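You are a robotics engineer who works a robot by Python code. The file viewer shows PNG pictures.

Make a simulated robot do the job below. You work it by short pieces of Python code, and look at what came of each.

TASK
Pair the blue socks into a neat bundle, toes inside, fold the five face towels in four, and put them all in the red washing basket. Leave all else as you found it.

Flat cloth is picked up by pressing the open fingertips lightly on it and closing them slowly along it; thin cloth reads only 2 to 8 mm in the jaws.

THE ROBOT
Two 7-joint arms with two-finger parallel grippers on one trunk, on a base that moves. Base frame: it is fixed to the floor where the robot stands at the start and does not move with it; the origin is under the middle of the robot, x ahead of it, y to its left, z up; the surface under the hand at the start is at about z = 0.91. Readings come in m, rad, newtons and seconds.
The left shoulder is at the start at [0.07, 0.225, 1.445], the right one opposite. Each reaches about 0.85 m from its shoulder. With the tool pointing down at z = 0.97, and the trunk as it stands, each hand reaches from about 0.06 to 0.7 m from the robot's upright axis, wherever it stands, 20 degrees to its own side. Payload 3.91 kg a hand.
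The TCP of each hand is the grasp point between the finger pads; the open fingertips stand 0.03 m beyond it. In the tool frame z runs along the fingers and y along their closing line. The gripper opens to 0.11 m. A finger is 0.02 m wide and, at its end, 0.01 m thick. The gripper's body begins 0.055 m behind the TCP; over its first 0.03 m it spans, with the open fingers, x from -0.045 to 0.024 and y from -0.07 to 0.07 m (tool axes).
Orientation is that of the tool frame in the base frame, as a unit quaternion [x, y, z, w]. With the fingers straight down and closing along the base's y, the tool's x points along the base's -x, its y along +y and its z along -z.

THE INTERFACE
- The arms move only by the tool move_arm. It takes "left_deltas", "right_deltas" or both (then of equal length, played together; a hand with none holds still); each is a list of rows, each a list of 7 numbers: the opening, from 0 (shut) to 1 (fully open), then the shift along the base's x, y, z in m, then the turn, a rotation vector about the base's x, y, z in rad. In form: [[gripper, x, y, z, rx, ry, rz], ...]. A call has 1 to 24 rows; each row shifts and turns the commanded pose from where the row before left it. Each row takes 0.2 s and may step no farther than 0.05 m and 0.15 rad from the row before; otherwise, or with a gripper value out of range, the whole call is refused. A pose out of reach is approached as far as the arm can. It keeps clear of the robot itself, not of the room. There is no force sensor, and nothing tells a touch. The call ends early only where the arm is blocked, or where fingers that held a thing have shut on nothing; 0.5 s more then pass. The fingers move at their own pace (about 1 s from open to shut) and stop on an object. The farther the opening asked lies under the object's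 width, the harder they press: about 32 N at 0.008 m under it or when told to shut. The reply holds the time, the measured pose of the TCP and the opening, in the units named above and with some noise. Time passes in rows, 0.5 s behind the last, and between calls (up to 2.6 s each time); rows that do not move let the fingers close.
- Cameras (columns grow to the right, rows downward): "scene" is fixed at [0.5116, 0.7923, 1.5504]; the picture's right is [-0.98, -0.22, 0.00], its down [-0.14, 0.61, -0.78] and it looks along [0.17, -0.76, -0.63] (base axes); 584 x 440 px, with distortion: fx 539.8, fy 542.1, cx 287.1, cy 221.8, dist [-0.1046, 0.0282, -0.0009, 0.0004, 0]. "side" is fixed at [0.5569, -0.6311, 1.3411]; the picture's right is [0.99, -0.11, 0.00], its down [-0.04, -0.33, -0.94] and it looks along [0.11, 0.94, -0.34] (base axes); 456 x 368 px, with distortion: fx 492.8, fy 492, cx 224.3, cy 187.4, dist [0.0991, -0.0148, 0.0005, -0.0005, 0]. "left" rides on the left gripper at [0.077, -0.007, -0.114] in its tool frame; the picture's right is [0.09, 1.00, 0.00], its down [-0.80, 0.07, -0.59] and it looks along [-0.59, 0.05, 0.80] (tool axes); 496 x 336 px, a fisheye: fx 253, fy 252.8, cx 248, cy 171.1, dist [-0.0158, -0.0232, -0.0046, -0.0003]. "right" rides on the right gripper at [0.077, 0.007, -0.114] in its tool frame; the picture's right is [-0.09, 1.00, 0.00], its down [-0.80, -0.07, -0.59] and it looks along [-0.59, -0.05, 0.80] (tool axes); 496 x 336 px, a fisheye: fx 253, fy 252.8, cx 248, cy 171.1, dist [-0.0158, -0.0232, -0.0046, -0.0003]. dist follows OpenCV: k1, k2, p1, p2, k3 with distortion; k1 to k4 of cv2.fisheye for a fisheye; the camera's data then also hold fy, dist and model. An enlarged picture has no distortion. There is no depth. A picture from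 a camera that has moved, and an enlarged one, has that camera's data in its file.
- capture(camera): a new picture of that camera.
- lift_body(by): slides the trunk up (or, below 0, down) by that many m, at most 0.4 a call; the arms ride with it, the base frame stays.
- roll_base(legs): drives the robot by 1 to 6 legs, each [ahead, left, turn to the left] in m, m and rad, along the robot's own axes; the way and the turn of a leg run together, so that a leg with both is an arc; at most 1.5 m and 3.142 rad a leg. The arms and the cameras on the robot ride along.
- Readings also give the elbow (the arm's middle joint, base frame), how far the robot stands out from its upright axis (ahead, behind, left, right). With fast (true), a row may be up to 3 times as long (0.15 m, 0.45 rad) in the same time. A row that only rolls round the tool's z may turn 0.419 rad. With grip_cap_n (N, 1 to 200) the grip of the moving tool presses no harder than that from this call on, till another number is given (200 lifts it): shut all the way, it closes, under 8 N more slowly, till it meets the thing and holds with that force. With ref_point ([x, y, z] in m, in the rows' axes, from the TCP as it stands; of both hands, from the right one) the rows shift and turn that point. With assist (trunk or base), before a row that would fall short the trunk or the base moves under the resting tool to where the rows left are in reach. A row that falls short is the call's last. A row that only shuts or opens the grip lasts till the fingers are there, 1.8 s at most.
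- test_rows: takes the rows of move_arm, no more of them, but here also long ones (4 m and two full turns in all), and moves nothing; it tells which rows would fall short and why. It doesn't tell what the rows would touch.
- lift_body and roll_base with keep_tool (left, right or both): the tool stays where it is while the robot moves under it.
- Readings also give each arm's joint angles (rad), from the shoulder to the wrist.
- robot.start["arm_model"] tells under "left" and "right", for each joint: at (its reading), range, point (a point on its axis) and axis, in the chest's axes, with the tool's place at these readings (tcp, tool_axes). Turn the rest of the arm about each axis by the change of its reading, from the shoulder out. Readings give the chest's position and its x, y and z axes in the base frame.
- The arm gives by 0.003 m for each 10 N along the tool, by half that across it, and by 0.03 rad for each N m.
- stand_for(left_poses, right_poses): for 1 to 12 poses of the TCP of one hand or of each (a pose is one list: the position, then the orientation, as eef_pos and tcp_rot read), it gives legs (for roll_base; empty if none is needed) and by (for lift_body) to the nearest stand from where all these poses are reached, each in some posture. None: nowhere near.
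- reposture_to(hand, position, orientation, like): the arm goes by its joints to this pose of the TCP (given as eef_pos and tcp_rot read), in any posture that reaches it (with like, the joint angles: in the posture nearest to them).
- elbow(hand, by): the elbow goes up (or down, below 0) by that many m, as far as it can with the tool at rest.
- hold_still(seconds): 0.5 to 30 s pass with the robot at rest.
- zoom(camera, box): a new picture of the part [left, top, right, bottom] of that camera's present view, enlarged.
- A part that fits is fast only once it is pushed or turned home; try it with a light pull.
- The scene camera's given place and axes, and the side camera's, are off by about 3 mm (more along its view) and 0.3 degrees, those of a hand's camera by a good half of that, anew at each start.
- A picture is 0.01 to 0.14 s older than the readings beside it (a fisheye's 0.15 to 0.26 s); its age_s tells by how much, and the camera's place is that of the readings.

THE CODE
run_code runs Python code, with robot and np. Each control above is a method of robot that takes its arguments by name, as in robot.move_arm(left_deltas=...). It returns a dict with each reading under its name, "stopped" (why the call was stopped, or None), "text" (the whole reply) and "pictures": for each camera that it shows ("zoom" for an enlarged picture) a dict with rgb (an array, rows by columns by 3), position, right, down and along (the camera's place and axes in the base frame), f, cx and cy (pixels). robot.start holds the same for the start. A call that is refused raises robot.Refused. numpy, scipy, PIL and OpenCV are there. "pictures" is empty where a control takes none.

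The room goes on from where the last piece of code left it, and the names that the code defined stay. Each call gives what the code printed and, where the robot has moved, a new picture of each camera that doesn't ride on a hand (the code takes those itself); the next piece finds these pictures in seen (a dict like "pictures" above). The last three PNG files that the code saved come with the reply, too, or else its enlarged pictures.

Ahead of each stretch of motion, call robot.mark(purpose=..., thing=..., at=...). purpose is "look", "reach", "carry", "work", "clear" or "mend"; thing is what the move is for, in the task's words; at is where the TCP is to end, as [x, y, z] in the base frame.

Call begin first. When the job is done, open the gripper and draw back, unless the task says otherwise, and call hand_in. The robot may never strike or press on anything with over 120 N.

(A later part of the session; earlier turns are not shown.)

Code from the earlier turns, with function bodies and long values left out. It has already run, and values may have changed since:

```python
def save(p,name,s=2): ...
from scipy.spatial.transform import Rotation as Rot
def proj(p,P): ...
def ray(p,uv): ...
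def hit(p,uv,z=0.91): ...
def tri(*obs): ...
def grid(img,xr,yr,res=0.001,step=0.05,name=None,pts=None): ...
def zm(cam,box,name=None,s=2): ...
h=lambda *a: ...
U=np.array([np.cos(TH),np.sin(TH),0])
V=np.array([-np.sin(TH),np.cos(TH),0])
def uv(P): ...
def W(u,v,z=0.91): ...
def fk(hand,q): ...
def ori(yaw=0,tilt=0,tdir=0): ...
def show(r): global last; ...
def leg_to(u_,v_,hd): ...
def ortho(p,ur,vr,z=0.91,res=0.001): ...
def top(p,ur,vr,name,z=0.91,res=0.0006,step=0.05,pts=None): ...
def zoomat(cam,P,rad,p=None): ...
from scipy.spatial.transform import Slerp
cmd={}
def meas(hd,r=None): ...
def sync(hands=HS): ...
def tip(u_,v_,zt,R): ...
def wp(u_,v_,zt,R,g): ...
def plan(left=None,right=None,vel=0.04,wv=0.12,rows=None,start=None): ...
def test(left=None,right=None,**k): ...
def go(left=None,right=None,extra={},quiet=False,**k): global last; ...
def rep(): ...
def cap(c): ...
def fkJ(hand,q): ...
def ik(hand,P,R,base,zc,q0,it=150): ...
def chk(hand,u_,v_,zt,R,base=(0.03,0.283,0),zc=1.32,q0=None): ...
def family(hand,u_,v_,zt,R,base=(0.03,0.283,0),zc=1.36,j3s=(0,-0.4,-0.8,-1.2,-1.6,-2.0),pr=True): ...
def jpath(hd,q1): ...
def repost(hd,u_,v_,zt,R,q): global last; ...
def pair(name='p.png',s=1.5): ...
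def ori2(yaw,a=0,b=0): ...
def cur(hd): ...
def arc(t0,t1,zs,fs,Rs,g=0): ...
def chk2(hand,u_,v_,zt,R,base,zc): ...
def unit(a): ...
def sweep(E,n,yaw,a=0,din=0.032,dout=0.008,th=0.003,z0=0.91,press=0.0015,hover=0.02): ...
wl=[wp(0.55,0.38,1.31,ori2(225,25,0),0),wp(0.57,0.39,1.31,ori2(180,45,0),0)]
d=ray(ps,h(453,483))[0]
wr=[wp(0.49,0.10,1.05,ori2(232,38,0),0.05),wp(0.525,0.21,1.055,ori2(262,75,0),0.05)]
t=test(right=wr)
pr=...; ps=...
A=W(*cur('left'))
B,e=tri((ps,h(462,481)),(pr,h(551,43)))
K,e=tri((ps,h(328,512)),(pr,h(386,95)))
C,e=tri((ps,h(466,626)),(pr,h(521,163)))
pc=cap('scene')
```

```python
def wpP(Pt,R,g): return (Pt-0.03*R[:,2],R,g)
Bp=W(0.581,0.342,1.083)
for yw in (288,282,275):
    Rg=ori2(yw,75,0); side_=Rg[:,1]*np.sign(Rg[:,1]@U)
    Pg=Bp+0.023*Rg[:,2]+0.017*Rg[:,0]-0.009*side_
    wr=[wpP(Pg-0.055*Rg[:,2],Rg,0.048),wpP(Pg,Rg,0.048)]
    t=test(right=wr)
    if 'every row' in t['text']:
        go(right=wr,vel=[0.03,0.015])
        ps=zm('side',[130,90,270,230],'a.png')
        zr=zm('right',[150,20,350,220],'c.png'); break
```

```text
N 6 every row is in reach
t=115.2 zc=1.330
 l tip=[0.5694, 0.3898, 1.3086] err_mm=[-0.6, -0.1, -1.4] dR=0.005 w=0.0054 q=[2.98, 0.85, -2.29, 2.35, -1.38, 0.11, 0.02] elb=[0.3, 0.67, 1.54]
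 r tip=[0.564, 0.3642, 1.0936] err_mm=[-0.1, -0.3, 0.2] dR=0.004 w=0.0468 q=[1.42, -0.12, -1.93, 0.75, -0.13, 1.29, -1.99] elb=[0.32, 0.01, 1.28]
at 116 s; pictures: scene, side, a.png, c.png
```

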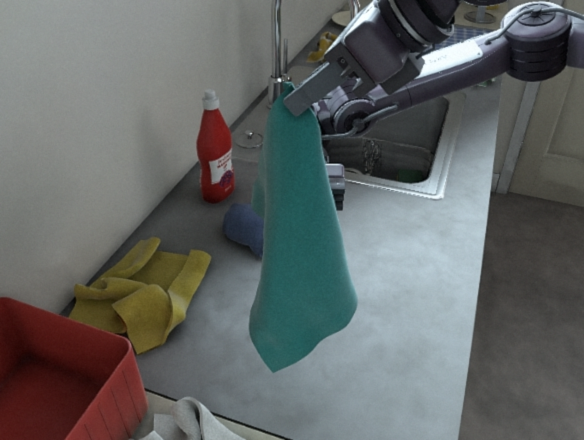

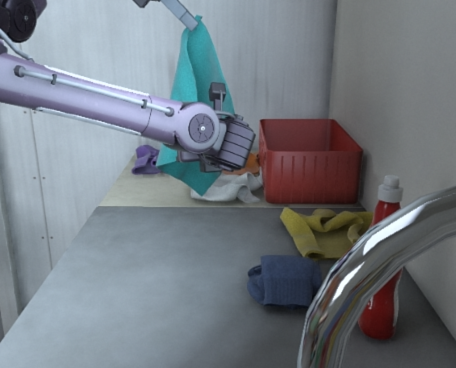

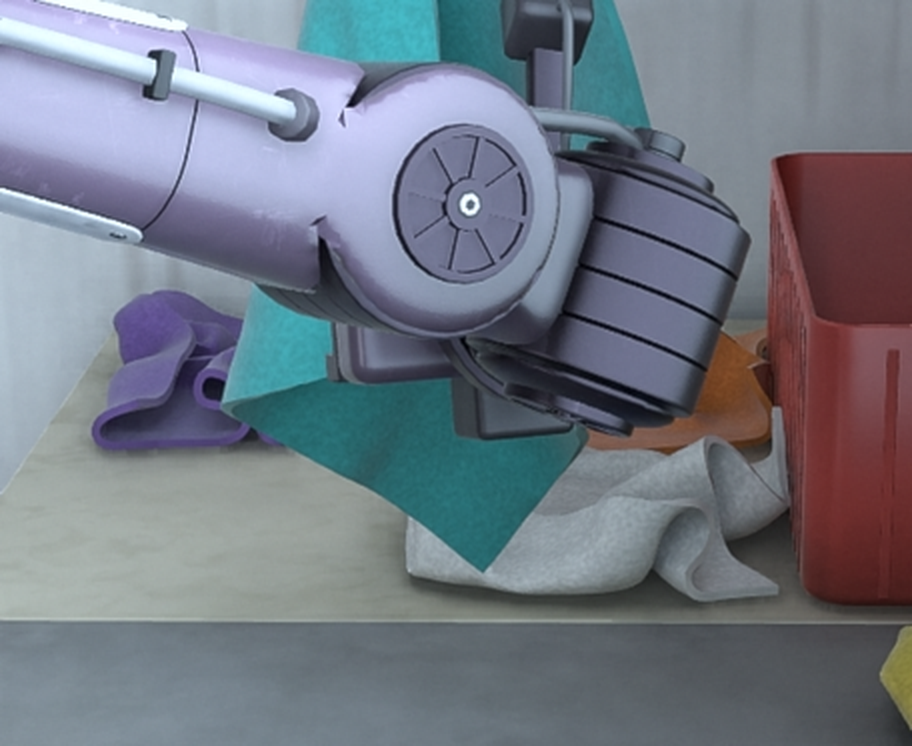

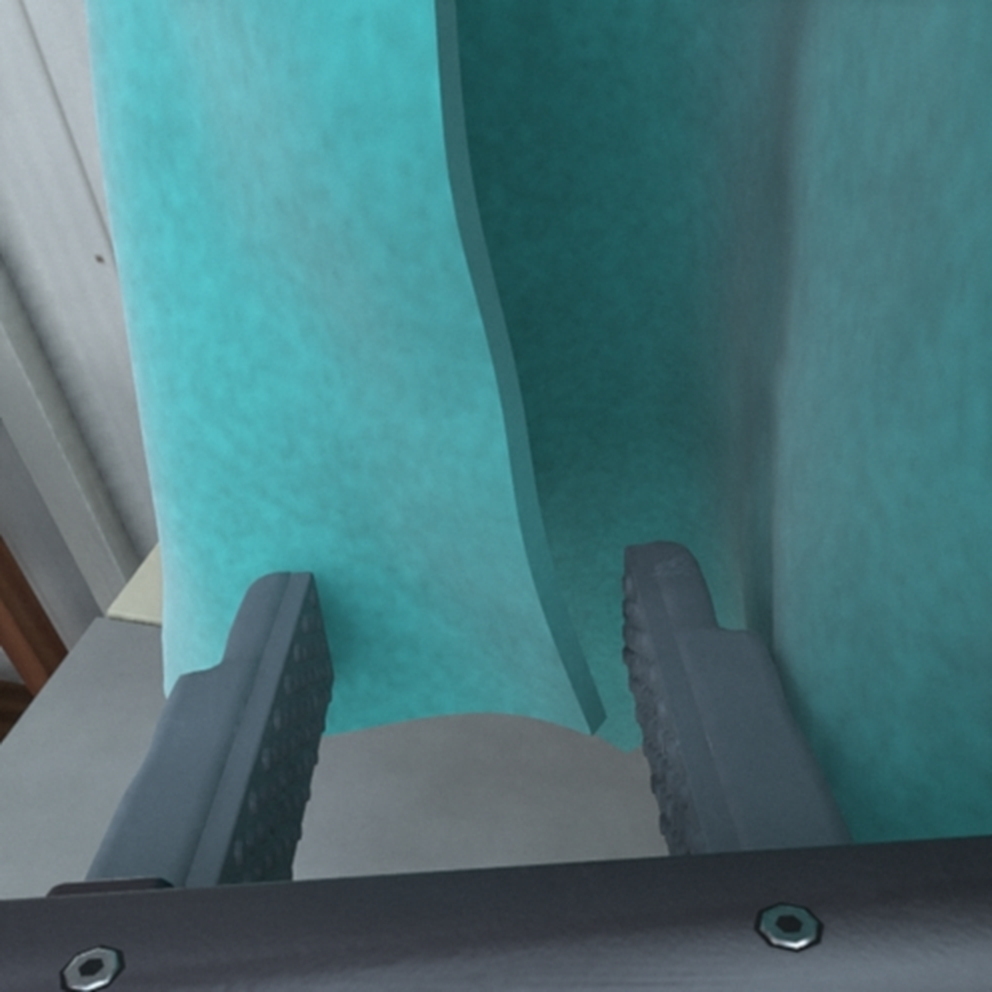

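```python
P2=Pg+0.003*Rg[:,2]-0.004*side_
go(right=[wpP(P2,Rg,0.0),wpP(P2,Rg,0.0)],rows=[4,1])
zr=zm('right',[150,20,350,220],'c.png',1)
```

```text
t=124.2 zc=1.330
 l tip=[0.5693, 0.3898, 1.3087] err_mm=[-0.7, -0.1, -1.3] dR=0.005 w=0.0054 q=[2.98, 0.85, -2.29, 2.35, -1.38, 0.11, 0.02] elb=[0.3, 0.67, 1.54]
 r tip=[0.5596, 0.3649, 1.0931] err_mm=[0.2, -1.2, 0.4] dR=0.003 w=0.0036 q=[1.43, -0.1, -1.93, 0.79, -0.13, 1.27, -1.99] elb=[0.32, 0.01, 1.28]
at 124 s; pictures: scene, side, c.png
```

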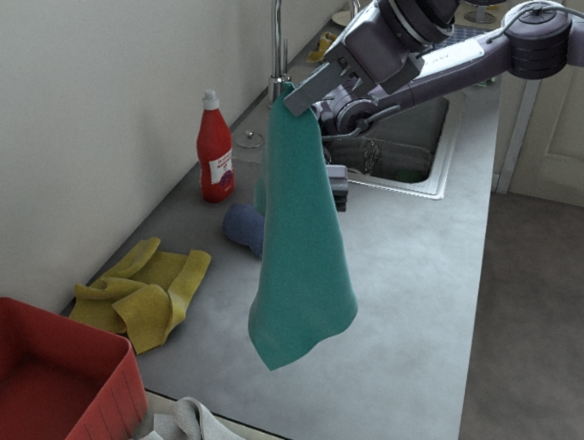

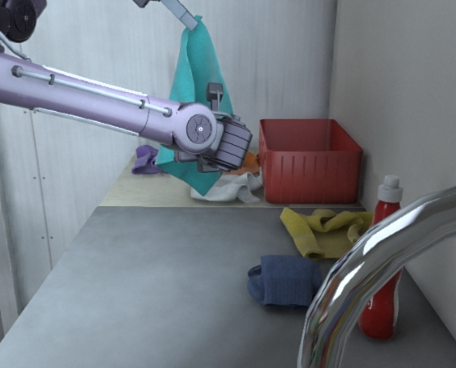

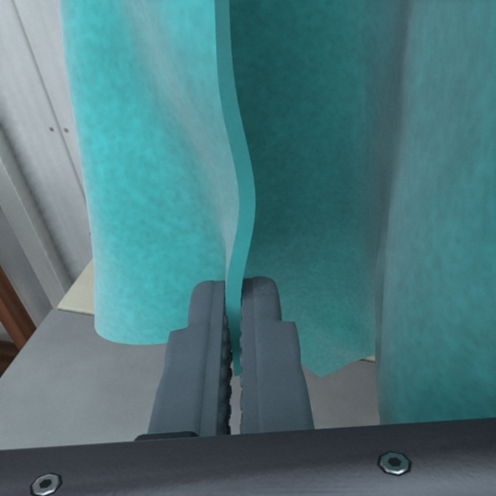

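```python
def spread(uc=0.45,vl=0.375,sep=0.22,zt=1.195,RLf=None,RRf=None,n=4,d0=None):
    RLf=ori(270) if RLf is None else RLf; RRf=ori(270) if RRf is None else RRf
    A0=W(*cur('left')); B0=W(*cur('right')); A1=W(uc,vl,zt); d0_=B0-A0; d1=-V*sep
    l0=np.linalg.norm(d0_); ax=np.cross(d0_/l0,-V); ang=np.arctan2(np.linalg.norm(ax),d0_@(-V)/l0); ax=unit(ax)
    sl=Slerp([0,1],Rot.from_matrix([cmd['left'][1],RLf])); sr=Slerp([0,1],Rot.from_matrix([cmd['right'][1],RRf]))
    wl=[];wr=[]
    for f in np.linspace(0,1,n+1)[1:]:
        A=A0+(A1-A0)*f; d=Rot.from_rotvec(ax*ang*f).apply(d0_/l0)*(l0+(sep-l0)*f-0.01*np.sin(np.pi*f))
        wl.append(wpP(A,sl(f).as_matrix(),0)); wr.append(wpP(A+d,sr(f).as_matrix(),0))
    return wl,wr
wl,wr=spread()
t=test(left=wl,right=wr,vel=0.03)
if 'every row' in t['text']:
    robot.mark(purpose='work',thing='teal towel, spread it',at=W(0.45,0.155,1.225).tolist())
    go(left=wl,right=wr,vel=0.03)
    pl,pr=pair('c.png')
```

```text
N 15 every row is in reach
t=128.3 zc=1.330
 l tip=[0.4481, 0.3758, 1.1949] err_mm=[-2.0, 0.8, -0.1] dR=0.003 w=0.0054 q=[2.7, 0.86, -2.24, 2.29, -1.35, 0.67, 1.6] elb=[0.35, 0.66, 1.51]
 r tip=[0.4496, 0.1557, 1.1961] err_mm=[-0.4, 0.7, 1.1] dR=0.006 w=0.0036 q=[2.57, 0.08, -2.21, 1.79, -0.82, 0.86, -1.78] elb=[0.19, -0.01, 1.58]
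at 129 s; pictures: scene, side, c.png
```

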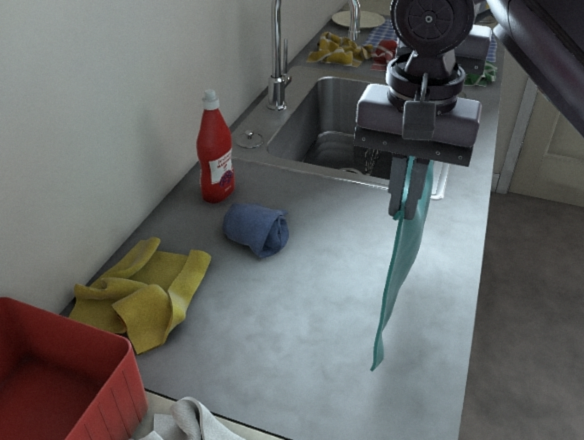

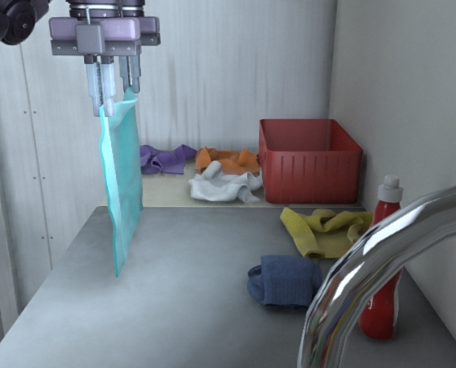

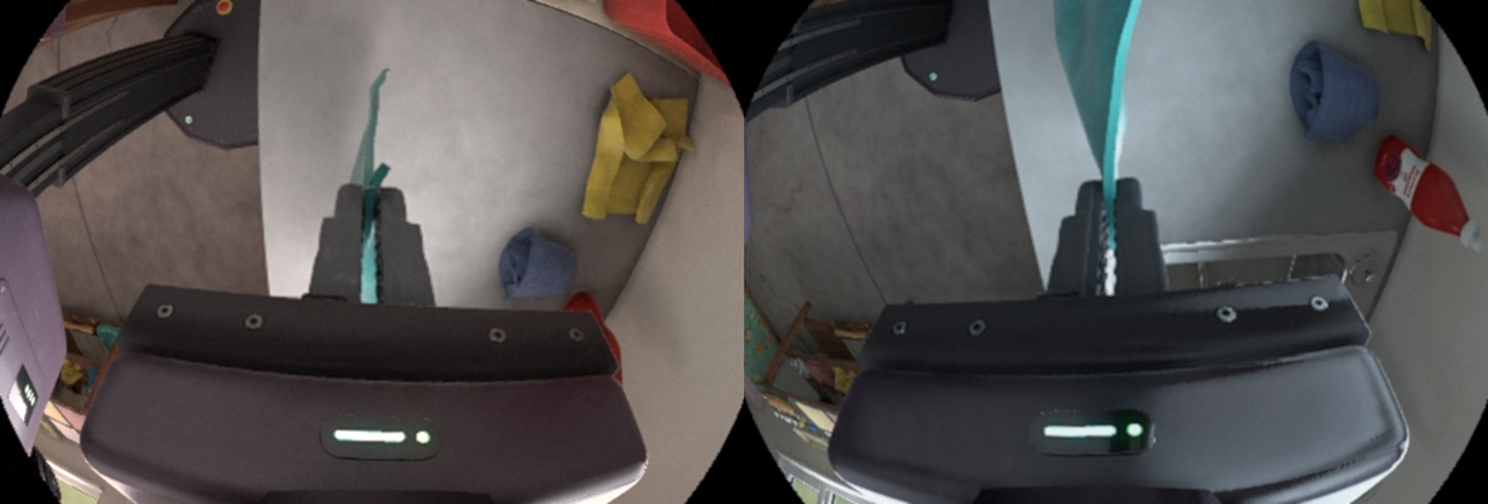

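```python
rep()
ps=zm('side',[70,70,190,290],'a.png')
pc=zm('scene',[330,180,460,390],'b.png',1)
zl=zm('left',[190,20,310,150],'c.png',1)
def onplane(p,px,axis,val):
    d=ray(p,px)[0]; t=(val-p['position']@axis)/(d@axis); return uv(p['position']+t*d)
sd=cap('side'); sc=cap('scene')
print(uv(tri((sd,(143,211)),(sc,(372,370)))[0]))
```

```text
t=128.3 zc=1.330
 l tip=[0.4481, 0.3758, 1.1949] err_mm=[-2.0, 0.8, -0.1] dR=0.003 w=0.0054 q=[2.7, 0.86, -2.24, 2.29, -1.35, 0.67, 1.6] elb=[0.35, 0.66, 1.51]
 r tip=[0.4496, 0.1557, 1.1961] err_mm=[-0.4, 0.7, 1.1] dR=0.006 w=0.0036 q=[2.57, 0.08, -2.21, 1.79, -0.82, 0.86, -1.78] elb=[0.19, -0.01, 1.58]
[0.451 0.402 0.945]
at 131 s; pictures: a.png, b.png, c.png
```

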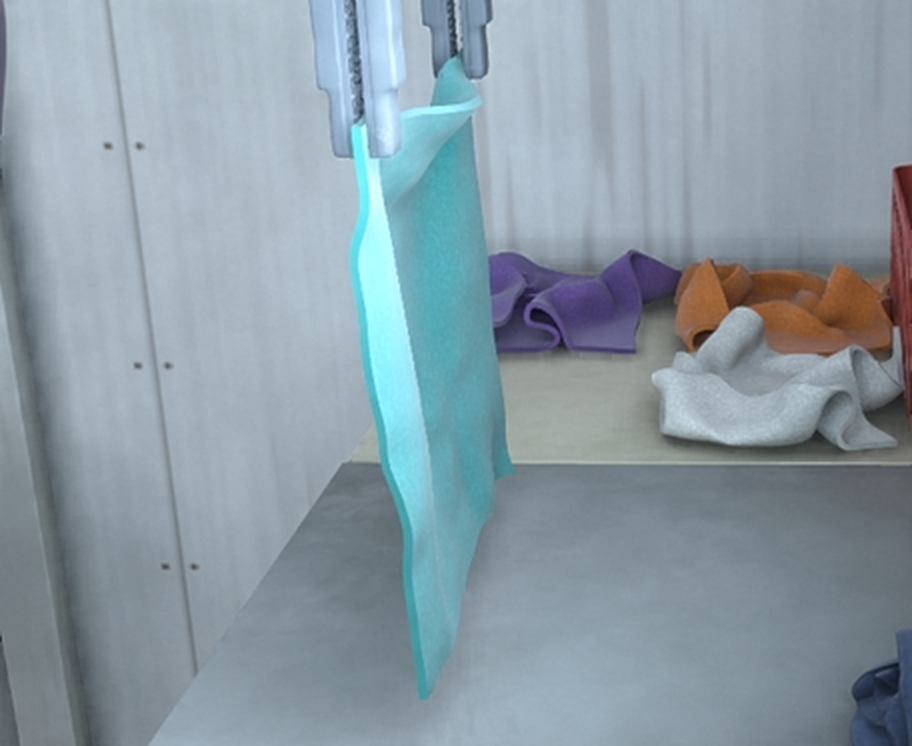

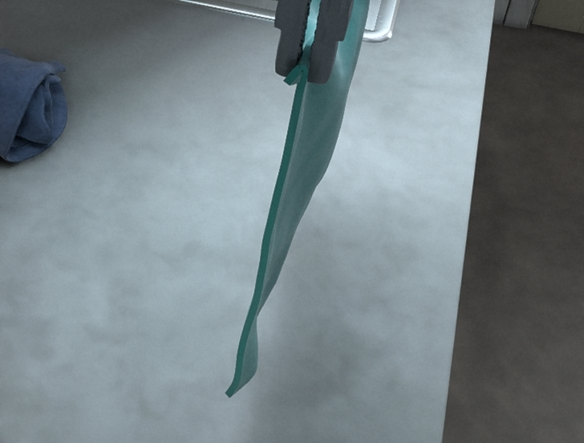

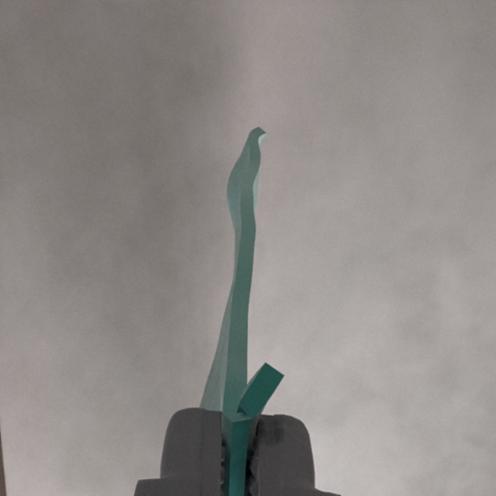

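```python
for vv in (0.115,0.125,0.135): print(onplane(ps,h(423,698),V,vv))
def both(pts,vL,vR,dz=0.0,yl=270,yr=270):
    "pts: (u,z,tilt toward +u,grip)"
    return ([wp(u_,vL,z_,ori(yl,t_,0),g) for u_,z_,t_,g in pts],[wp(u_,vR,z_+dz,ori(yr,t_,0),g) for u_,z_,t_,g in pts])
wl,wr=both([(0.452,1.172,0,0),(0.485,1.135,0,0),(0.60,1.03,8,0)],0.376,0.141,dz=0.005)
wr[0]=wp(0.452,0.146,1.176,ori(270),0)
t=test(left=wl,right=wr,vel=0.02)
if 'every row' in t['text']:
    robot.mark(purpose='work',thing='teal towel, lay down its lower half',at=W(0.60,0.376,1.06).tolist())
    go(left=wl,right=wr,vel=0.018)
    pl,pr=pair('c.png')
    top(pl,(0.38,0.68),(0.08,0.46),'a.png',z=0.913,res=0.0005)
    top(pr,(0.38,0.68),(0.08,0.46),'b.png',z=0.913,res=0.0005)
```

```text
[0.464 0.115 0.954]
[0.462 0.125 0.948]
[0.459 0.135 0.943]
N 12 every row is in reach
t=134.3 zc=1.331
 l tip=[0.5992, 0.3757, 1.0291] err_mm=[-0.8, -0.4, -0.9] dR=0.006 w=0.0054 q=[2.06, 0.84, -2.24, 1.87, -1.17, 0.08, 1.31] elb=[0.44, 0.62, 1.42]
 r tip=[0.601, 0.1415, 1.0351] err_mm=[1.1, 0.5, 0.1] dR=0.004 w=0.0036 q=[1.96, -0.1, -2.25, 1.21, -0.92, 0.48, -2.09] elb=[0.31, 0.01, 1.43]
at 135 s; pictures: scene, side, c.png, a.png, b.png
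```

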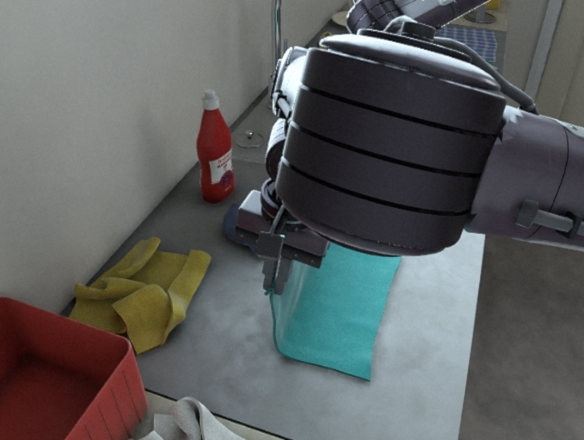

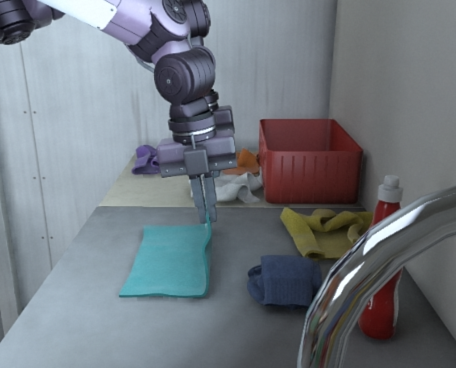

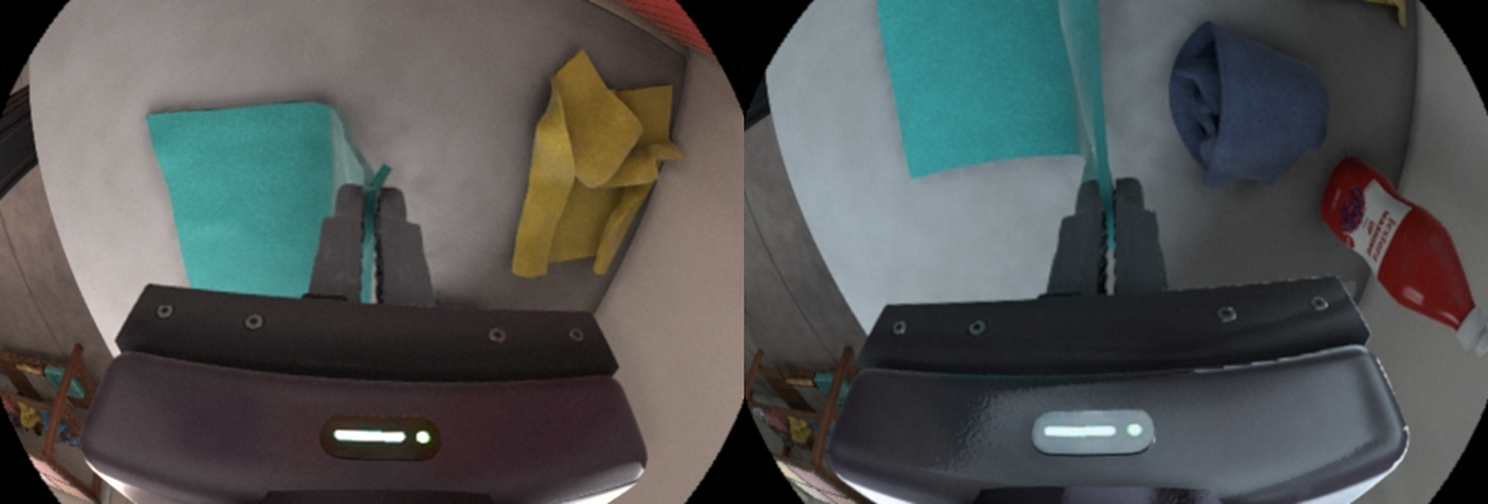

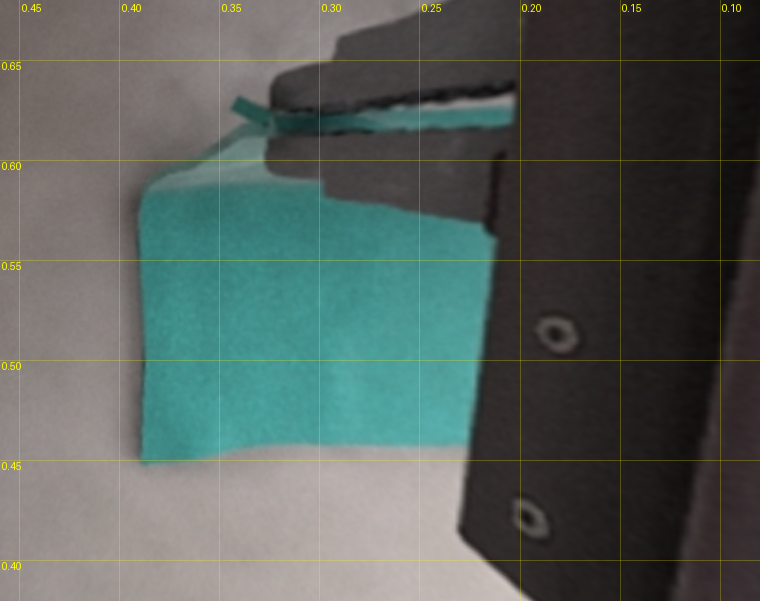

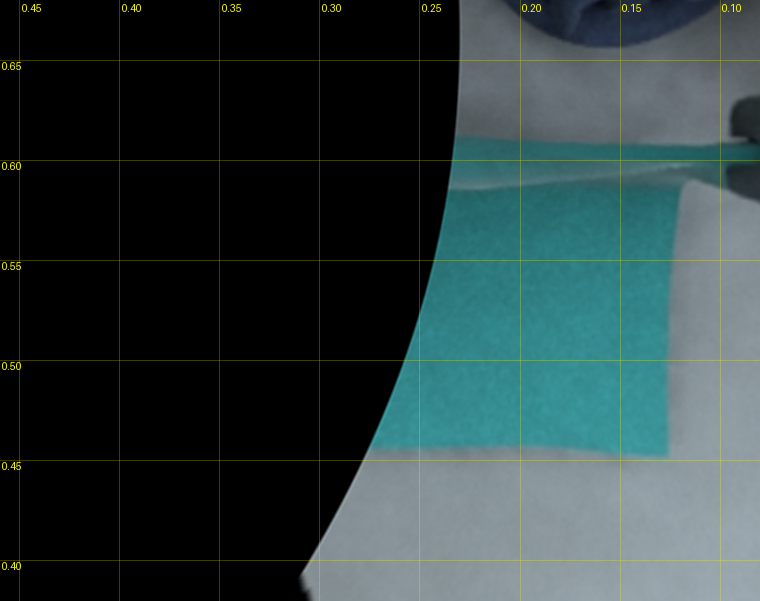

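```python
def foldback(fl,fr,tilt=24,zend=0.923):
    cl=cur('left');cr=cur('right'); wl=[];wr=[]
    for f,g,t_ in ((0.25,0.90,12),(0.66,0.49,20),(1.0,0.0,tilt)):
        for w,c,e in ((wl,cl,fl),(wr,cr,fr)):
            q=c[:2]+f*(np.array(e)-c[:2]); w.append(wp(q[0],q[1],zend+g*(c[2]-zend),ori(270,t_,0),0))
    return wl,wr
wl,wr=foldback((0.479,0.372),(0.466,0.141))
t=test(left=wl,right=wr,vel=0.02)
if 'every row' in t['text']:
    robot.mark(purpose='work',thing='teal towel, first fold',at=W(0.467,0.372,0.95).tolist())
    go(left=wl,right=wr,vel=0.018)
    pl,pr=pair('c.png')
    p=zm('side',[100,200,230,320],'a.png')
    p=zm('scene',[250,290,400,400],'b.png',1)
```

```text
N 10 every row is in reach
t=137.8 zc=1.330
 l tip=[0.4787, 0.3713, 0.9224] err_mm=[-0.3, -0.9, -0.6] dR=0.006 w=0.0054 q=[1.64, 0.83, -2.21, 2.25, -1.13, -0.74, 1.71] elb=[0.46, 0.61, 1.33]
 r tip=[0.4663, 0.1403, 0.9236] err_mm=[0.4, -0.6, 0.6] dR=0.006 w=0.0036 q=[1.77, 0.2, -2.24, 1.91, -0.79, -0.42, -1.88] elb=[0.29, -0.08, 1.38]
at 138 s; pictures: scene, side, c.png, a.png, b.png
```

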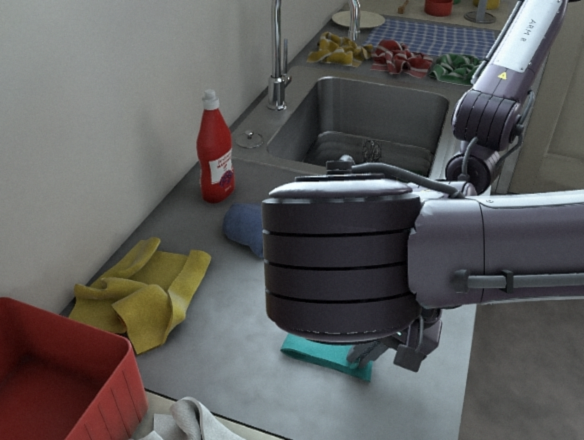

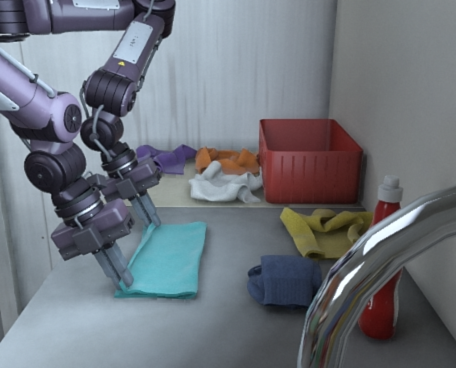

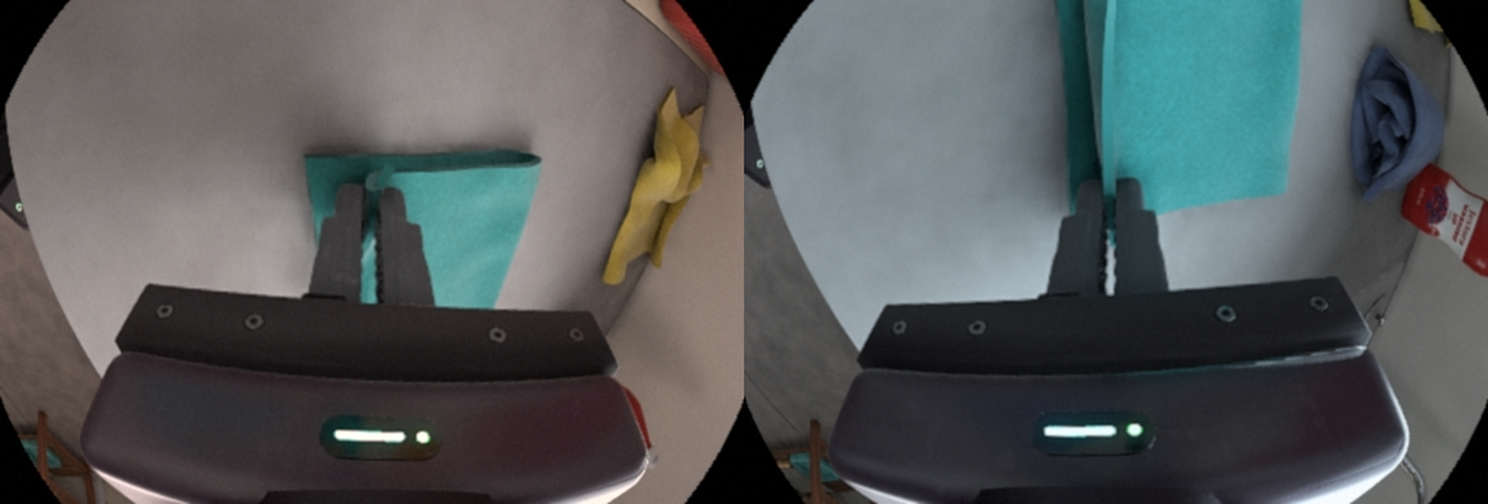

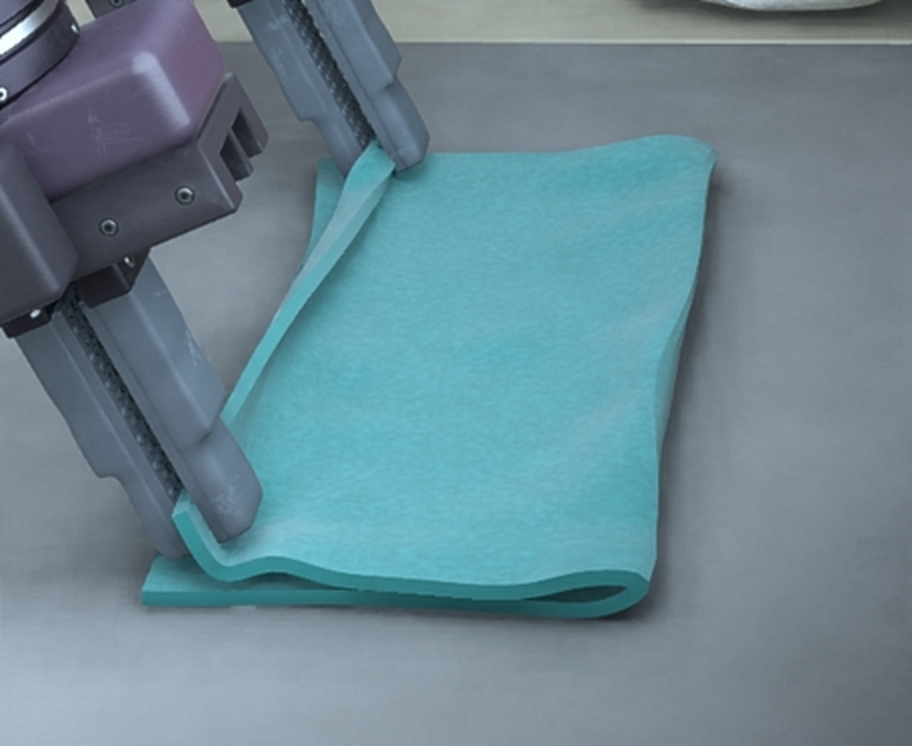

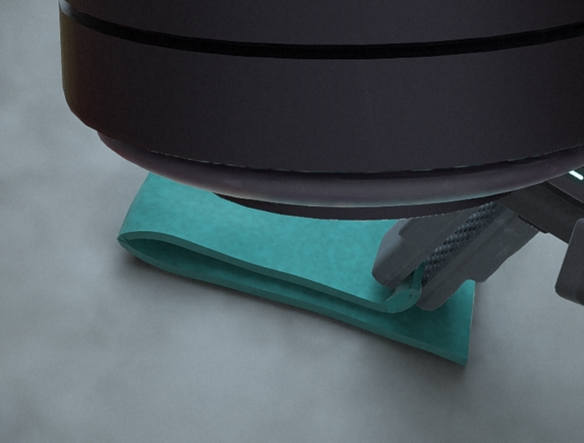

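```python
def release1():
    cl=cur('left');cr=cur('right')
    wl=[wp(cl[0]-0.006,cl[1],0.932,ori(270,24,0),0.036),wp(cl[0]-0.016,cl[1],0.958,ori(270,20,0),0.048),wp(cl[0]+0.012,cl[1]+0.01,0.995,ori(228,8,0),0.048),wp(cl[0]+0.04,cl[1]+0.005,0.985,ori(180),0.046)]
    wr=[wp(cr[0]-0.006,cr[1],0.932,ori(270,24,0),0.036),wp(cr[0]-0.018,cr[1],0.958,ori(270,20,0),0.048),wp(cr[0]-0.025,cr[1]-0.08,1.03,ori(262,10,0),0.048),wp(0.43,-0.06,1.06,ori(255),0.048)]
    return wl,wr
wl,wr=release1()
t=test(left=wl,right=wr,rows=[3,2,None,None])
if 'every row' in t['text']:
    robot.mark(purpose='reach',thing='teal towel, left end of the half-folded strip',at=W(0.52,0.38,0.945).tolist())
    go(left=wl,right=wr,rows=[3,2,None,None])
    pl=cap('left'); top(pl,(0.40,0.64),(0.08,0.46),'a.png',z=0.918,res=0.0004)
    p=zm('side',[100,200,230,320],'b.png')
```

```text
N 19 every row is in reach
t=142.2 zc=1.330
 l tip=[0.518, 0.3753, 0.9841] err_mm=[-0.9, -1.5, -0.9] dR=0.009 w=0.0474 q=[1.91, 0.91, -2.16, 2.01, -1.18, 0.05, -0.18] elb=[0.44, 0.63, 1.38]
 r tip=[0.4302, -0.0616, 1.0604] err_mm=[0.2, -1.5, 0.4] dR=0.005 w=0.0474 q=[2.13, 0.66, -2.25, 1.81, -1.17, 0.35, -2.15] elb=[0.17, -0.17, 1.45]
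at 142 s; pictures: scene, side, a.png, b.png
```

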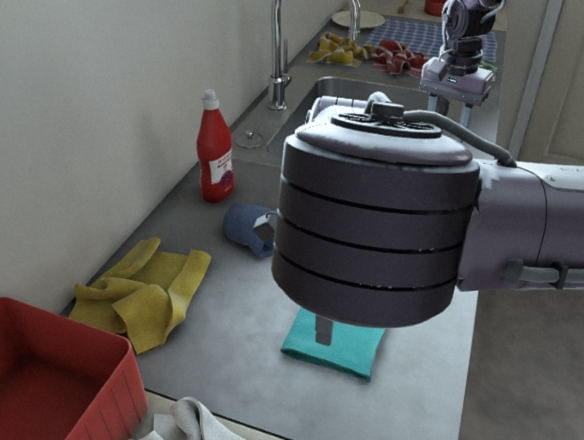

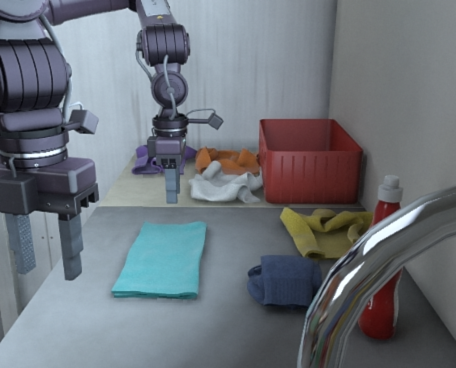

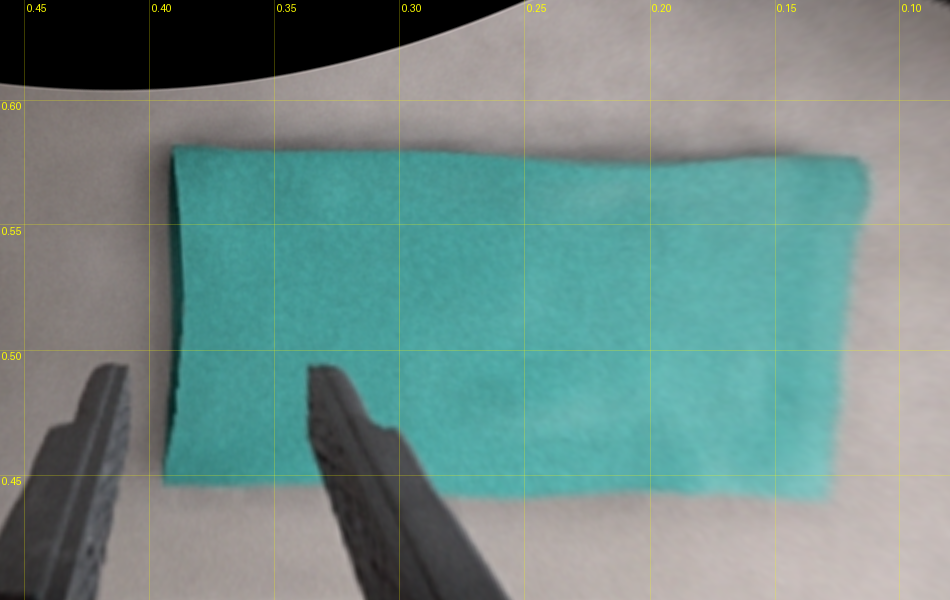

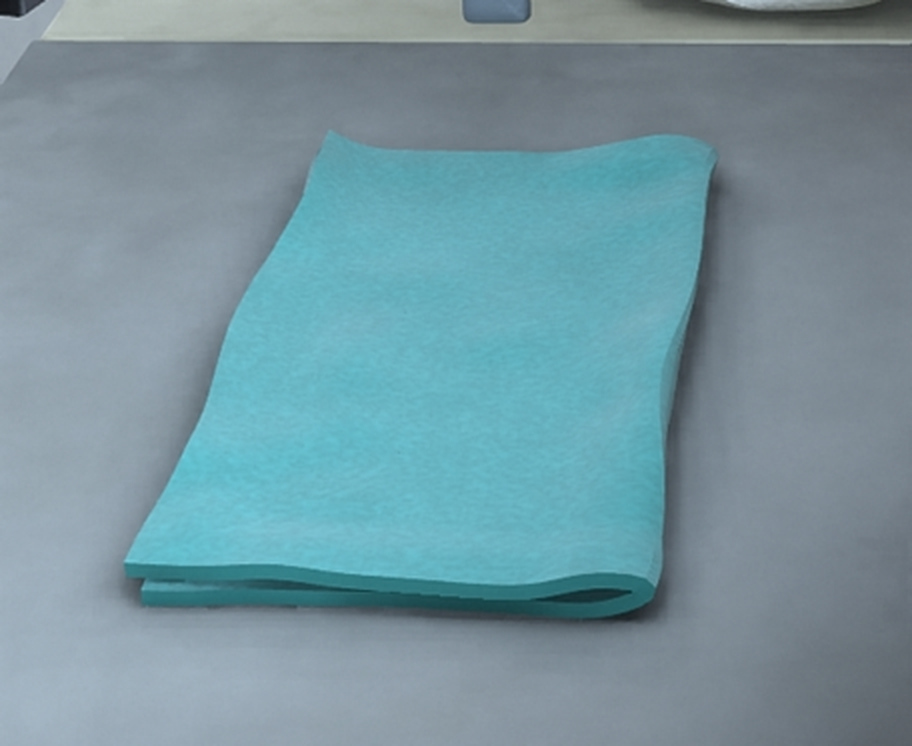

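```python
ws=sweep((0.516,0.391),(0,-1),180,din=0.036,dout=0.008,th=0.007,hover=0.018)
go(left=ws+[ws[-1]],rows=[2,2,3,4,1])
robot.mark(purpose='work',thing='teal towel, second fold',at=W(0.513,0.158,0.962).tolist())
wl=[wp(0.516,0.335,0.965,ori2(180,0,10),0),wp(0.515,0.265,1.008,ori2(180,0,2),0)]
go(left=wl,vel=0.02)
zl=zm('left',[110,10,390,210],'a.png')
p=zm('side',[100,170,230,320],'b.png')
```

```text
t=144.7 zc=1.330
 l tip=[0.5161, 0.3564, 0.9142] err_mm=[0.1, -1.4, 3.2] dR=0.009 w=0.0075 q=[1.65, 1.0, -2.11, 1.94, -0.94, -0.07, -0.35] elb=[0.43, 0.65, 1.33]
 r tip=[0.4304, -0.0614, 1.0606] err_mm=[0.4, -1.4, 0.6] dR=0.004 w=0.0474 q=[2.13, 0.66, -2.25, 1.81, -1.17, 0.35, -2.16] elb=[0.18, -0.17, 1.45]
t=147.3 zc=1.330
 l tip=[0.5144, 0.2631, 1.0069] err_mm=[-0.6, -1.8, -1.1] dR=0.006 w=0.0063 q=[1.8, 0.62, -1.95, 1.87, -1.24, 0.1, 0.0] elb=[0.47, 0.55, 1.38]
 r tip=[0.4306, -0.0623, 1.0604] err_mm=[0.6, -2.3, 0.4] dR=0.004 w=0.0474 q=[2.13, 0.66, -2.25, 1.82, -1.17, 0.35, -2.15] elb=[0.17, -0.17, 1.45]
at 147 s; pictures: scene, side, a.png, b.png
```

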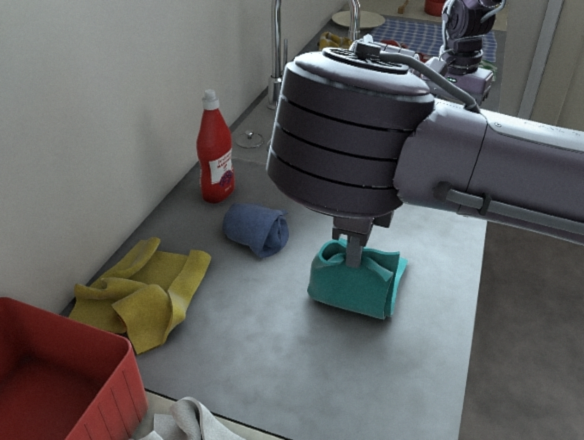

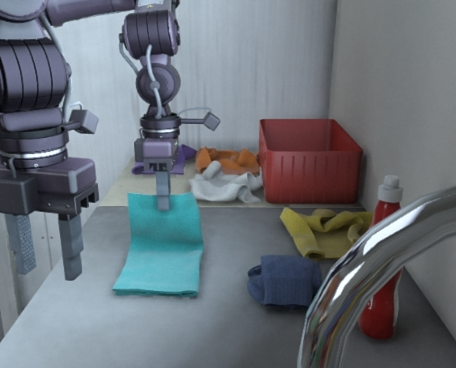

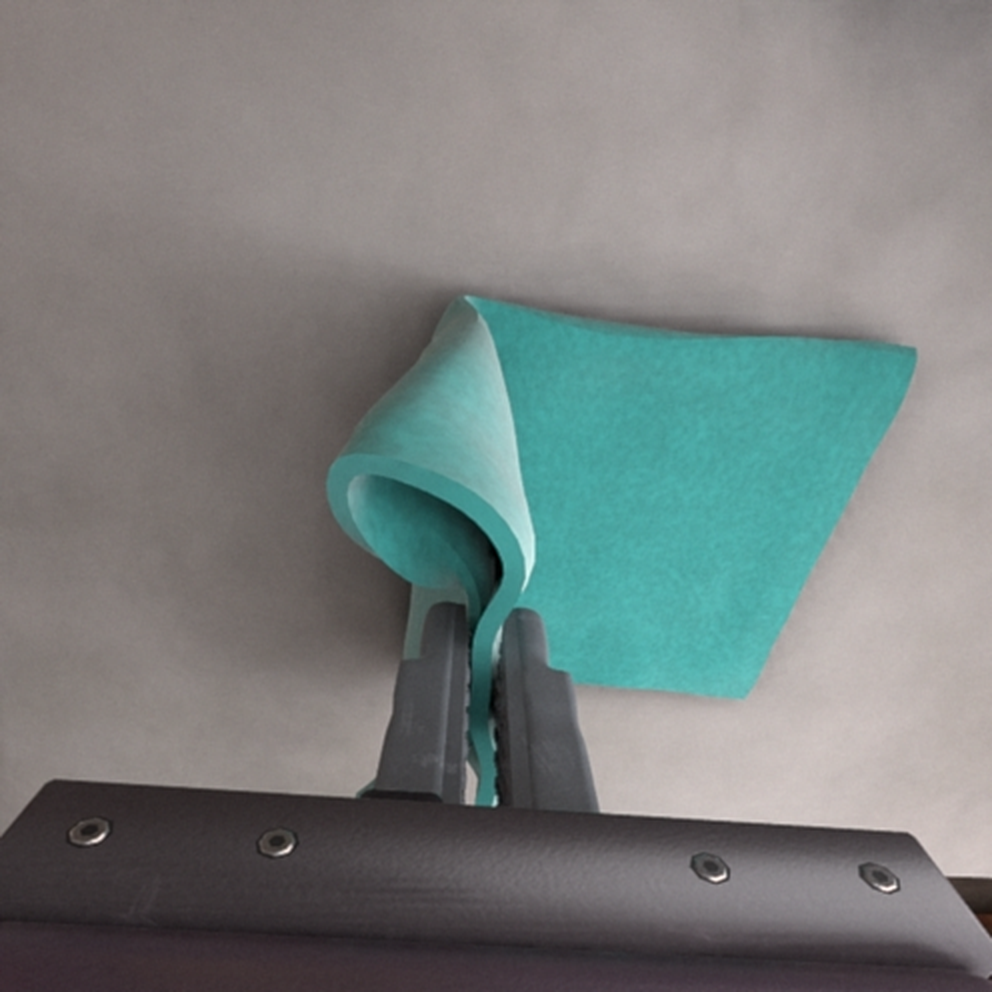

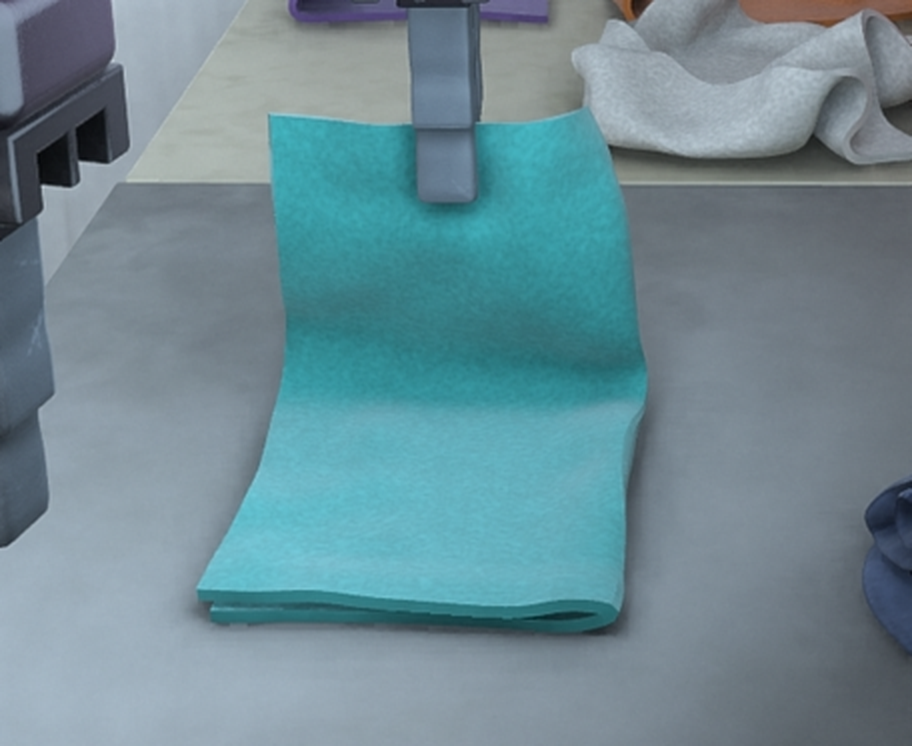

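```python
e1_=uv(hit(zl,h(915,348),0.919)); e2_=uv(hit(zl,h(745,698),0.918)); print(e1_,e2_, uv(hit(p,[h(198,591),h(615,603)],0.919)))
m=(e1_+e2_)/2; ang=np.degrees(np.arctan2(e1_[1]-e2_[1],e1_[0]-e2_[0])); print(m,ang)
yw=180+ang
wl=[wp(0.514,0.205,0.985,ori2(180+ang/2,2,-10),0),wp(m[0]+0.002,m[1]+0.019,0.934,ori2(yw,4,-22),0)]
t=test(left=wl,vel=0.02)
if 'every row' in t['text']:
    go(left=wl,vel=0.018)
    zl=zm('left',[110,10,390,210],'a.png',1)
    p=zm('side',[100,200,230,320],'b.png')
    pc=zm('scene',[295,235,425,335],'c.png')
```

```text
[0.578 0.126 0.919] [0.441 0.136 0.918] [[0.445 0.136 0.919]
 [0.581 0.13  0.919]]
[0.51  0.131 0.919] -4.165199515071636
N 8 left hand would fall short: row 7, 8 (row 7: the arm would meet the other arm; short by 0.006 m and 0.017 rad; the last pose is in reach with the trunk moved by 0.05 m; with assist the robot looks for a place from which the rows are in reach)
at 147 s; pictures: scene, side
```

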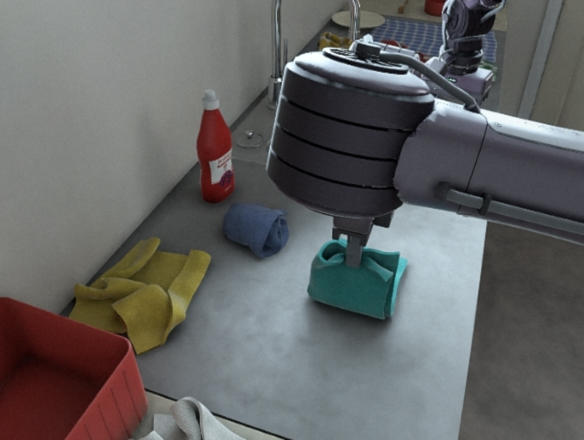

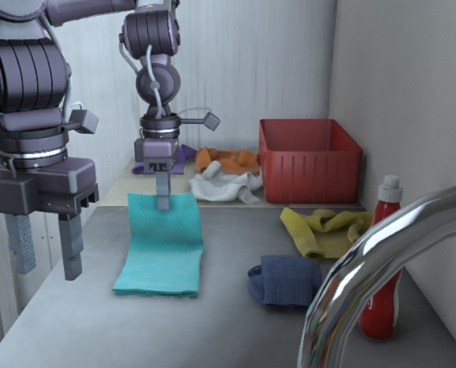

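```python
wr=[wp(0.405,-0.085,1.06,ori(255),0.048),wp(0.39,-0.10,1.06,ori(255),0.048)]
t=test(left=wl,right=wr,vel=0.02)
if 'every row' in t['text']:
    go(left=wl,right=wr,vel=0.018)
    zl=zm('left',[110,10,390,210],'a.png',1)
    p=zm('side',[100,200,230,320],'b.png')
    pc=zm('scene',[295,235,425,335],'c.png')
```

```text
N 8 every row is in reach
t=150.3 zc=1.330
 l tip=[0.5114, 0.1483, 0.9329] err_mm=[-0.6, -1.5, -1.0] dR=0.007 w=0.0063 q=[1.67, -0.3, -2.29, 1.04, -1.36, 0.39, -0.0] elb=[0.41, 0.29, 1.34]
 r tip=[0.3902, -0.1013, 1.0603] err_mm=[0.2, -1.3, 0.3] dR=0.004 w=0.0474 q=[2.2, 0.83, -2.31, 1.91, -1.2, 0.3, -2.24] elb=[0.13, -0.2, 1.45]
at 150 s; pictures: scene, side, a.png, b.png, c.png
```

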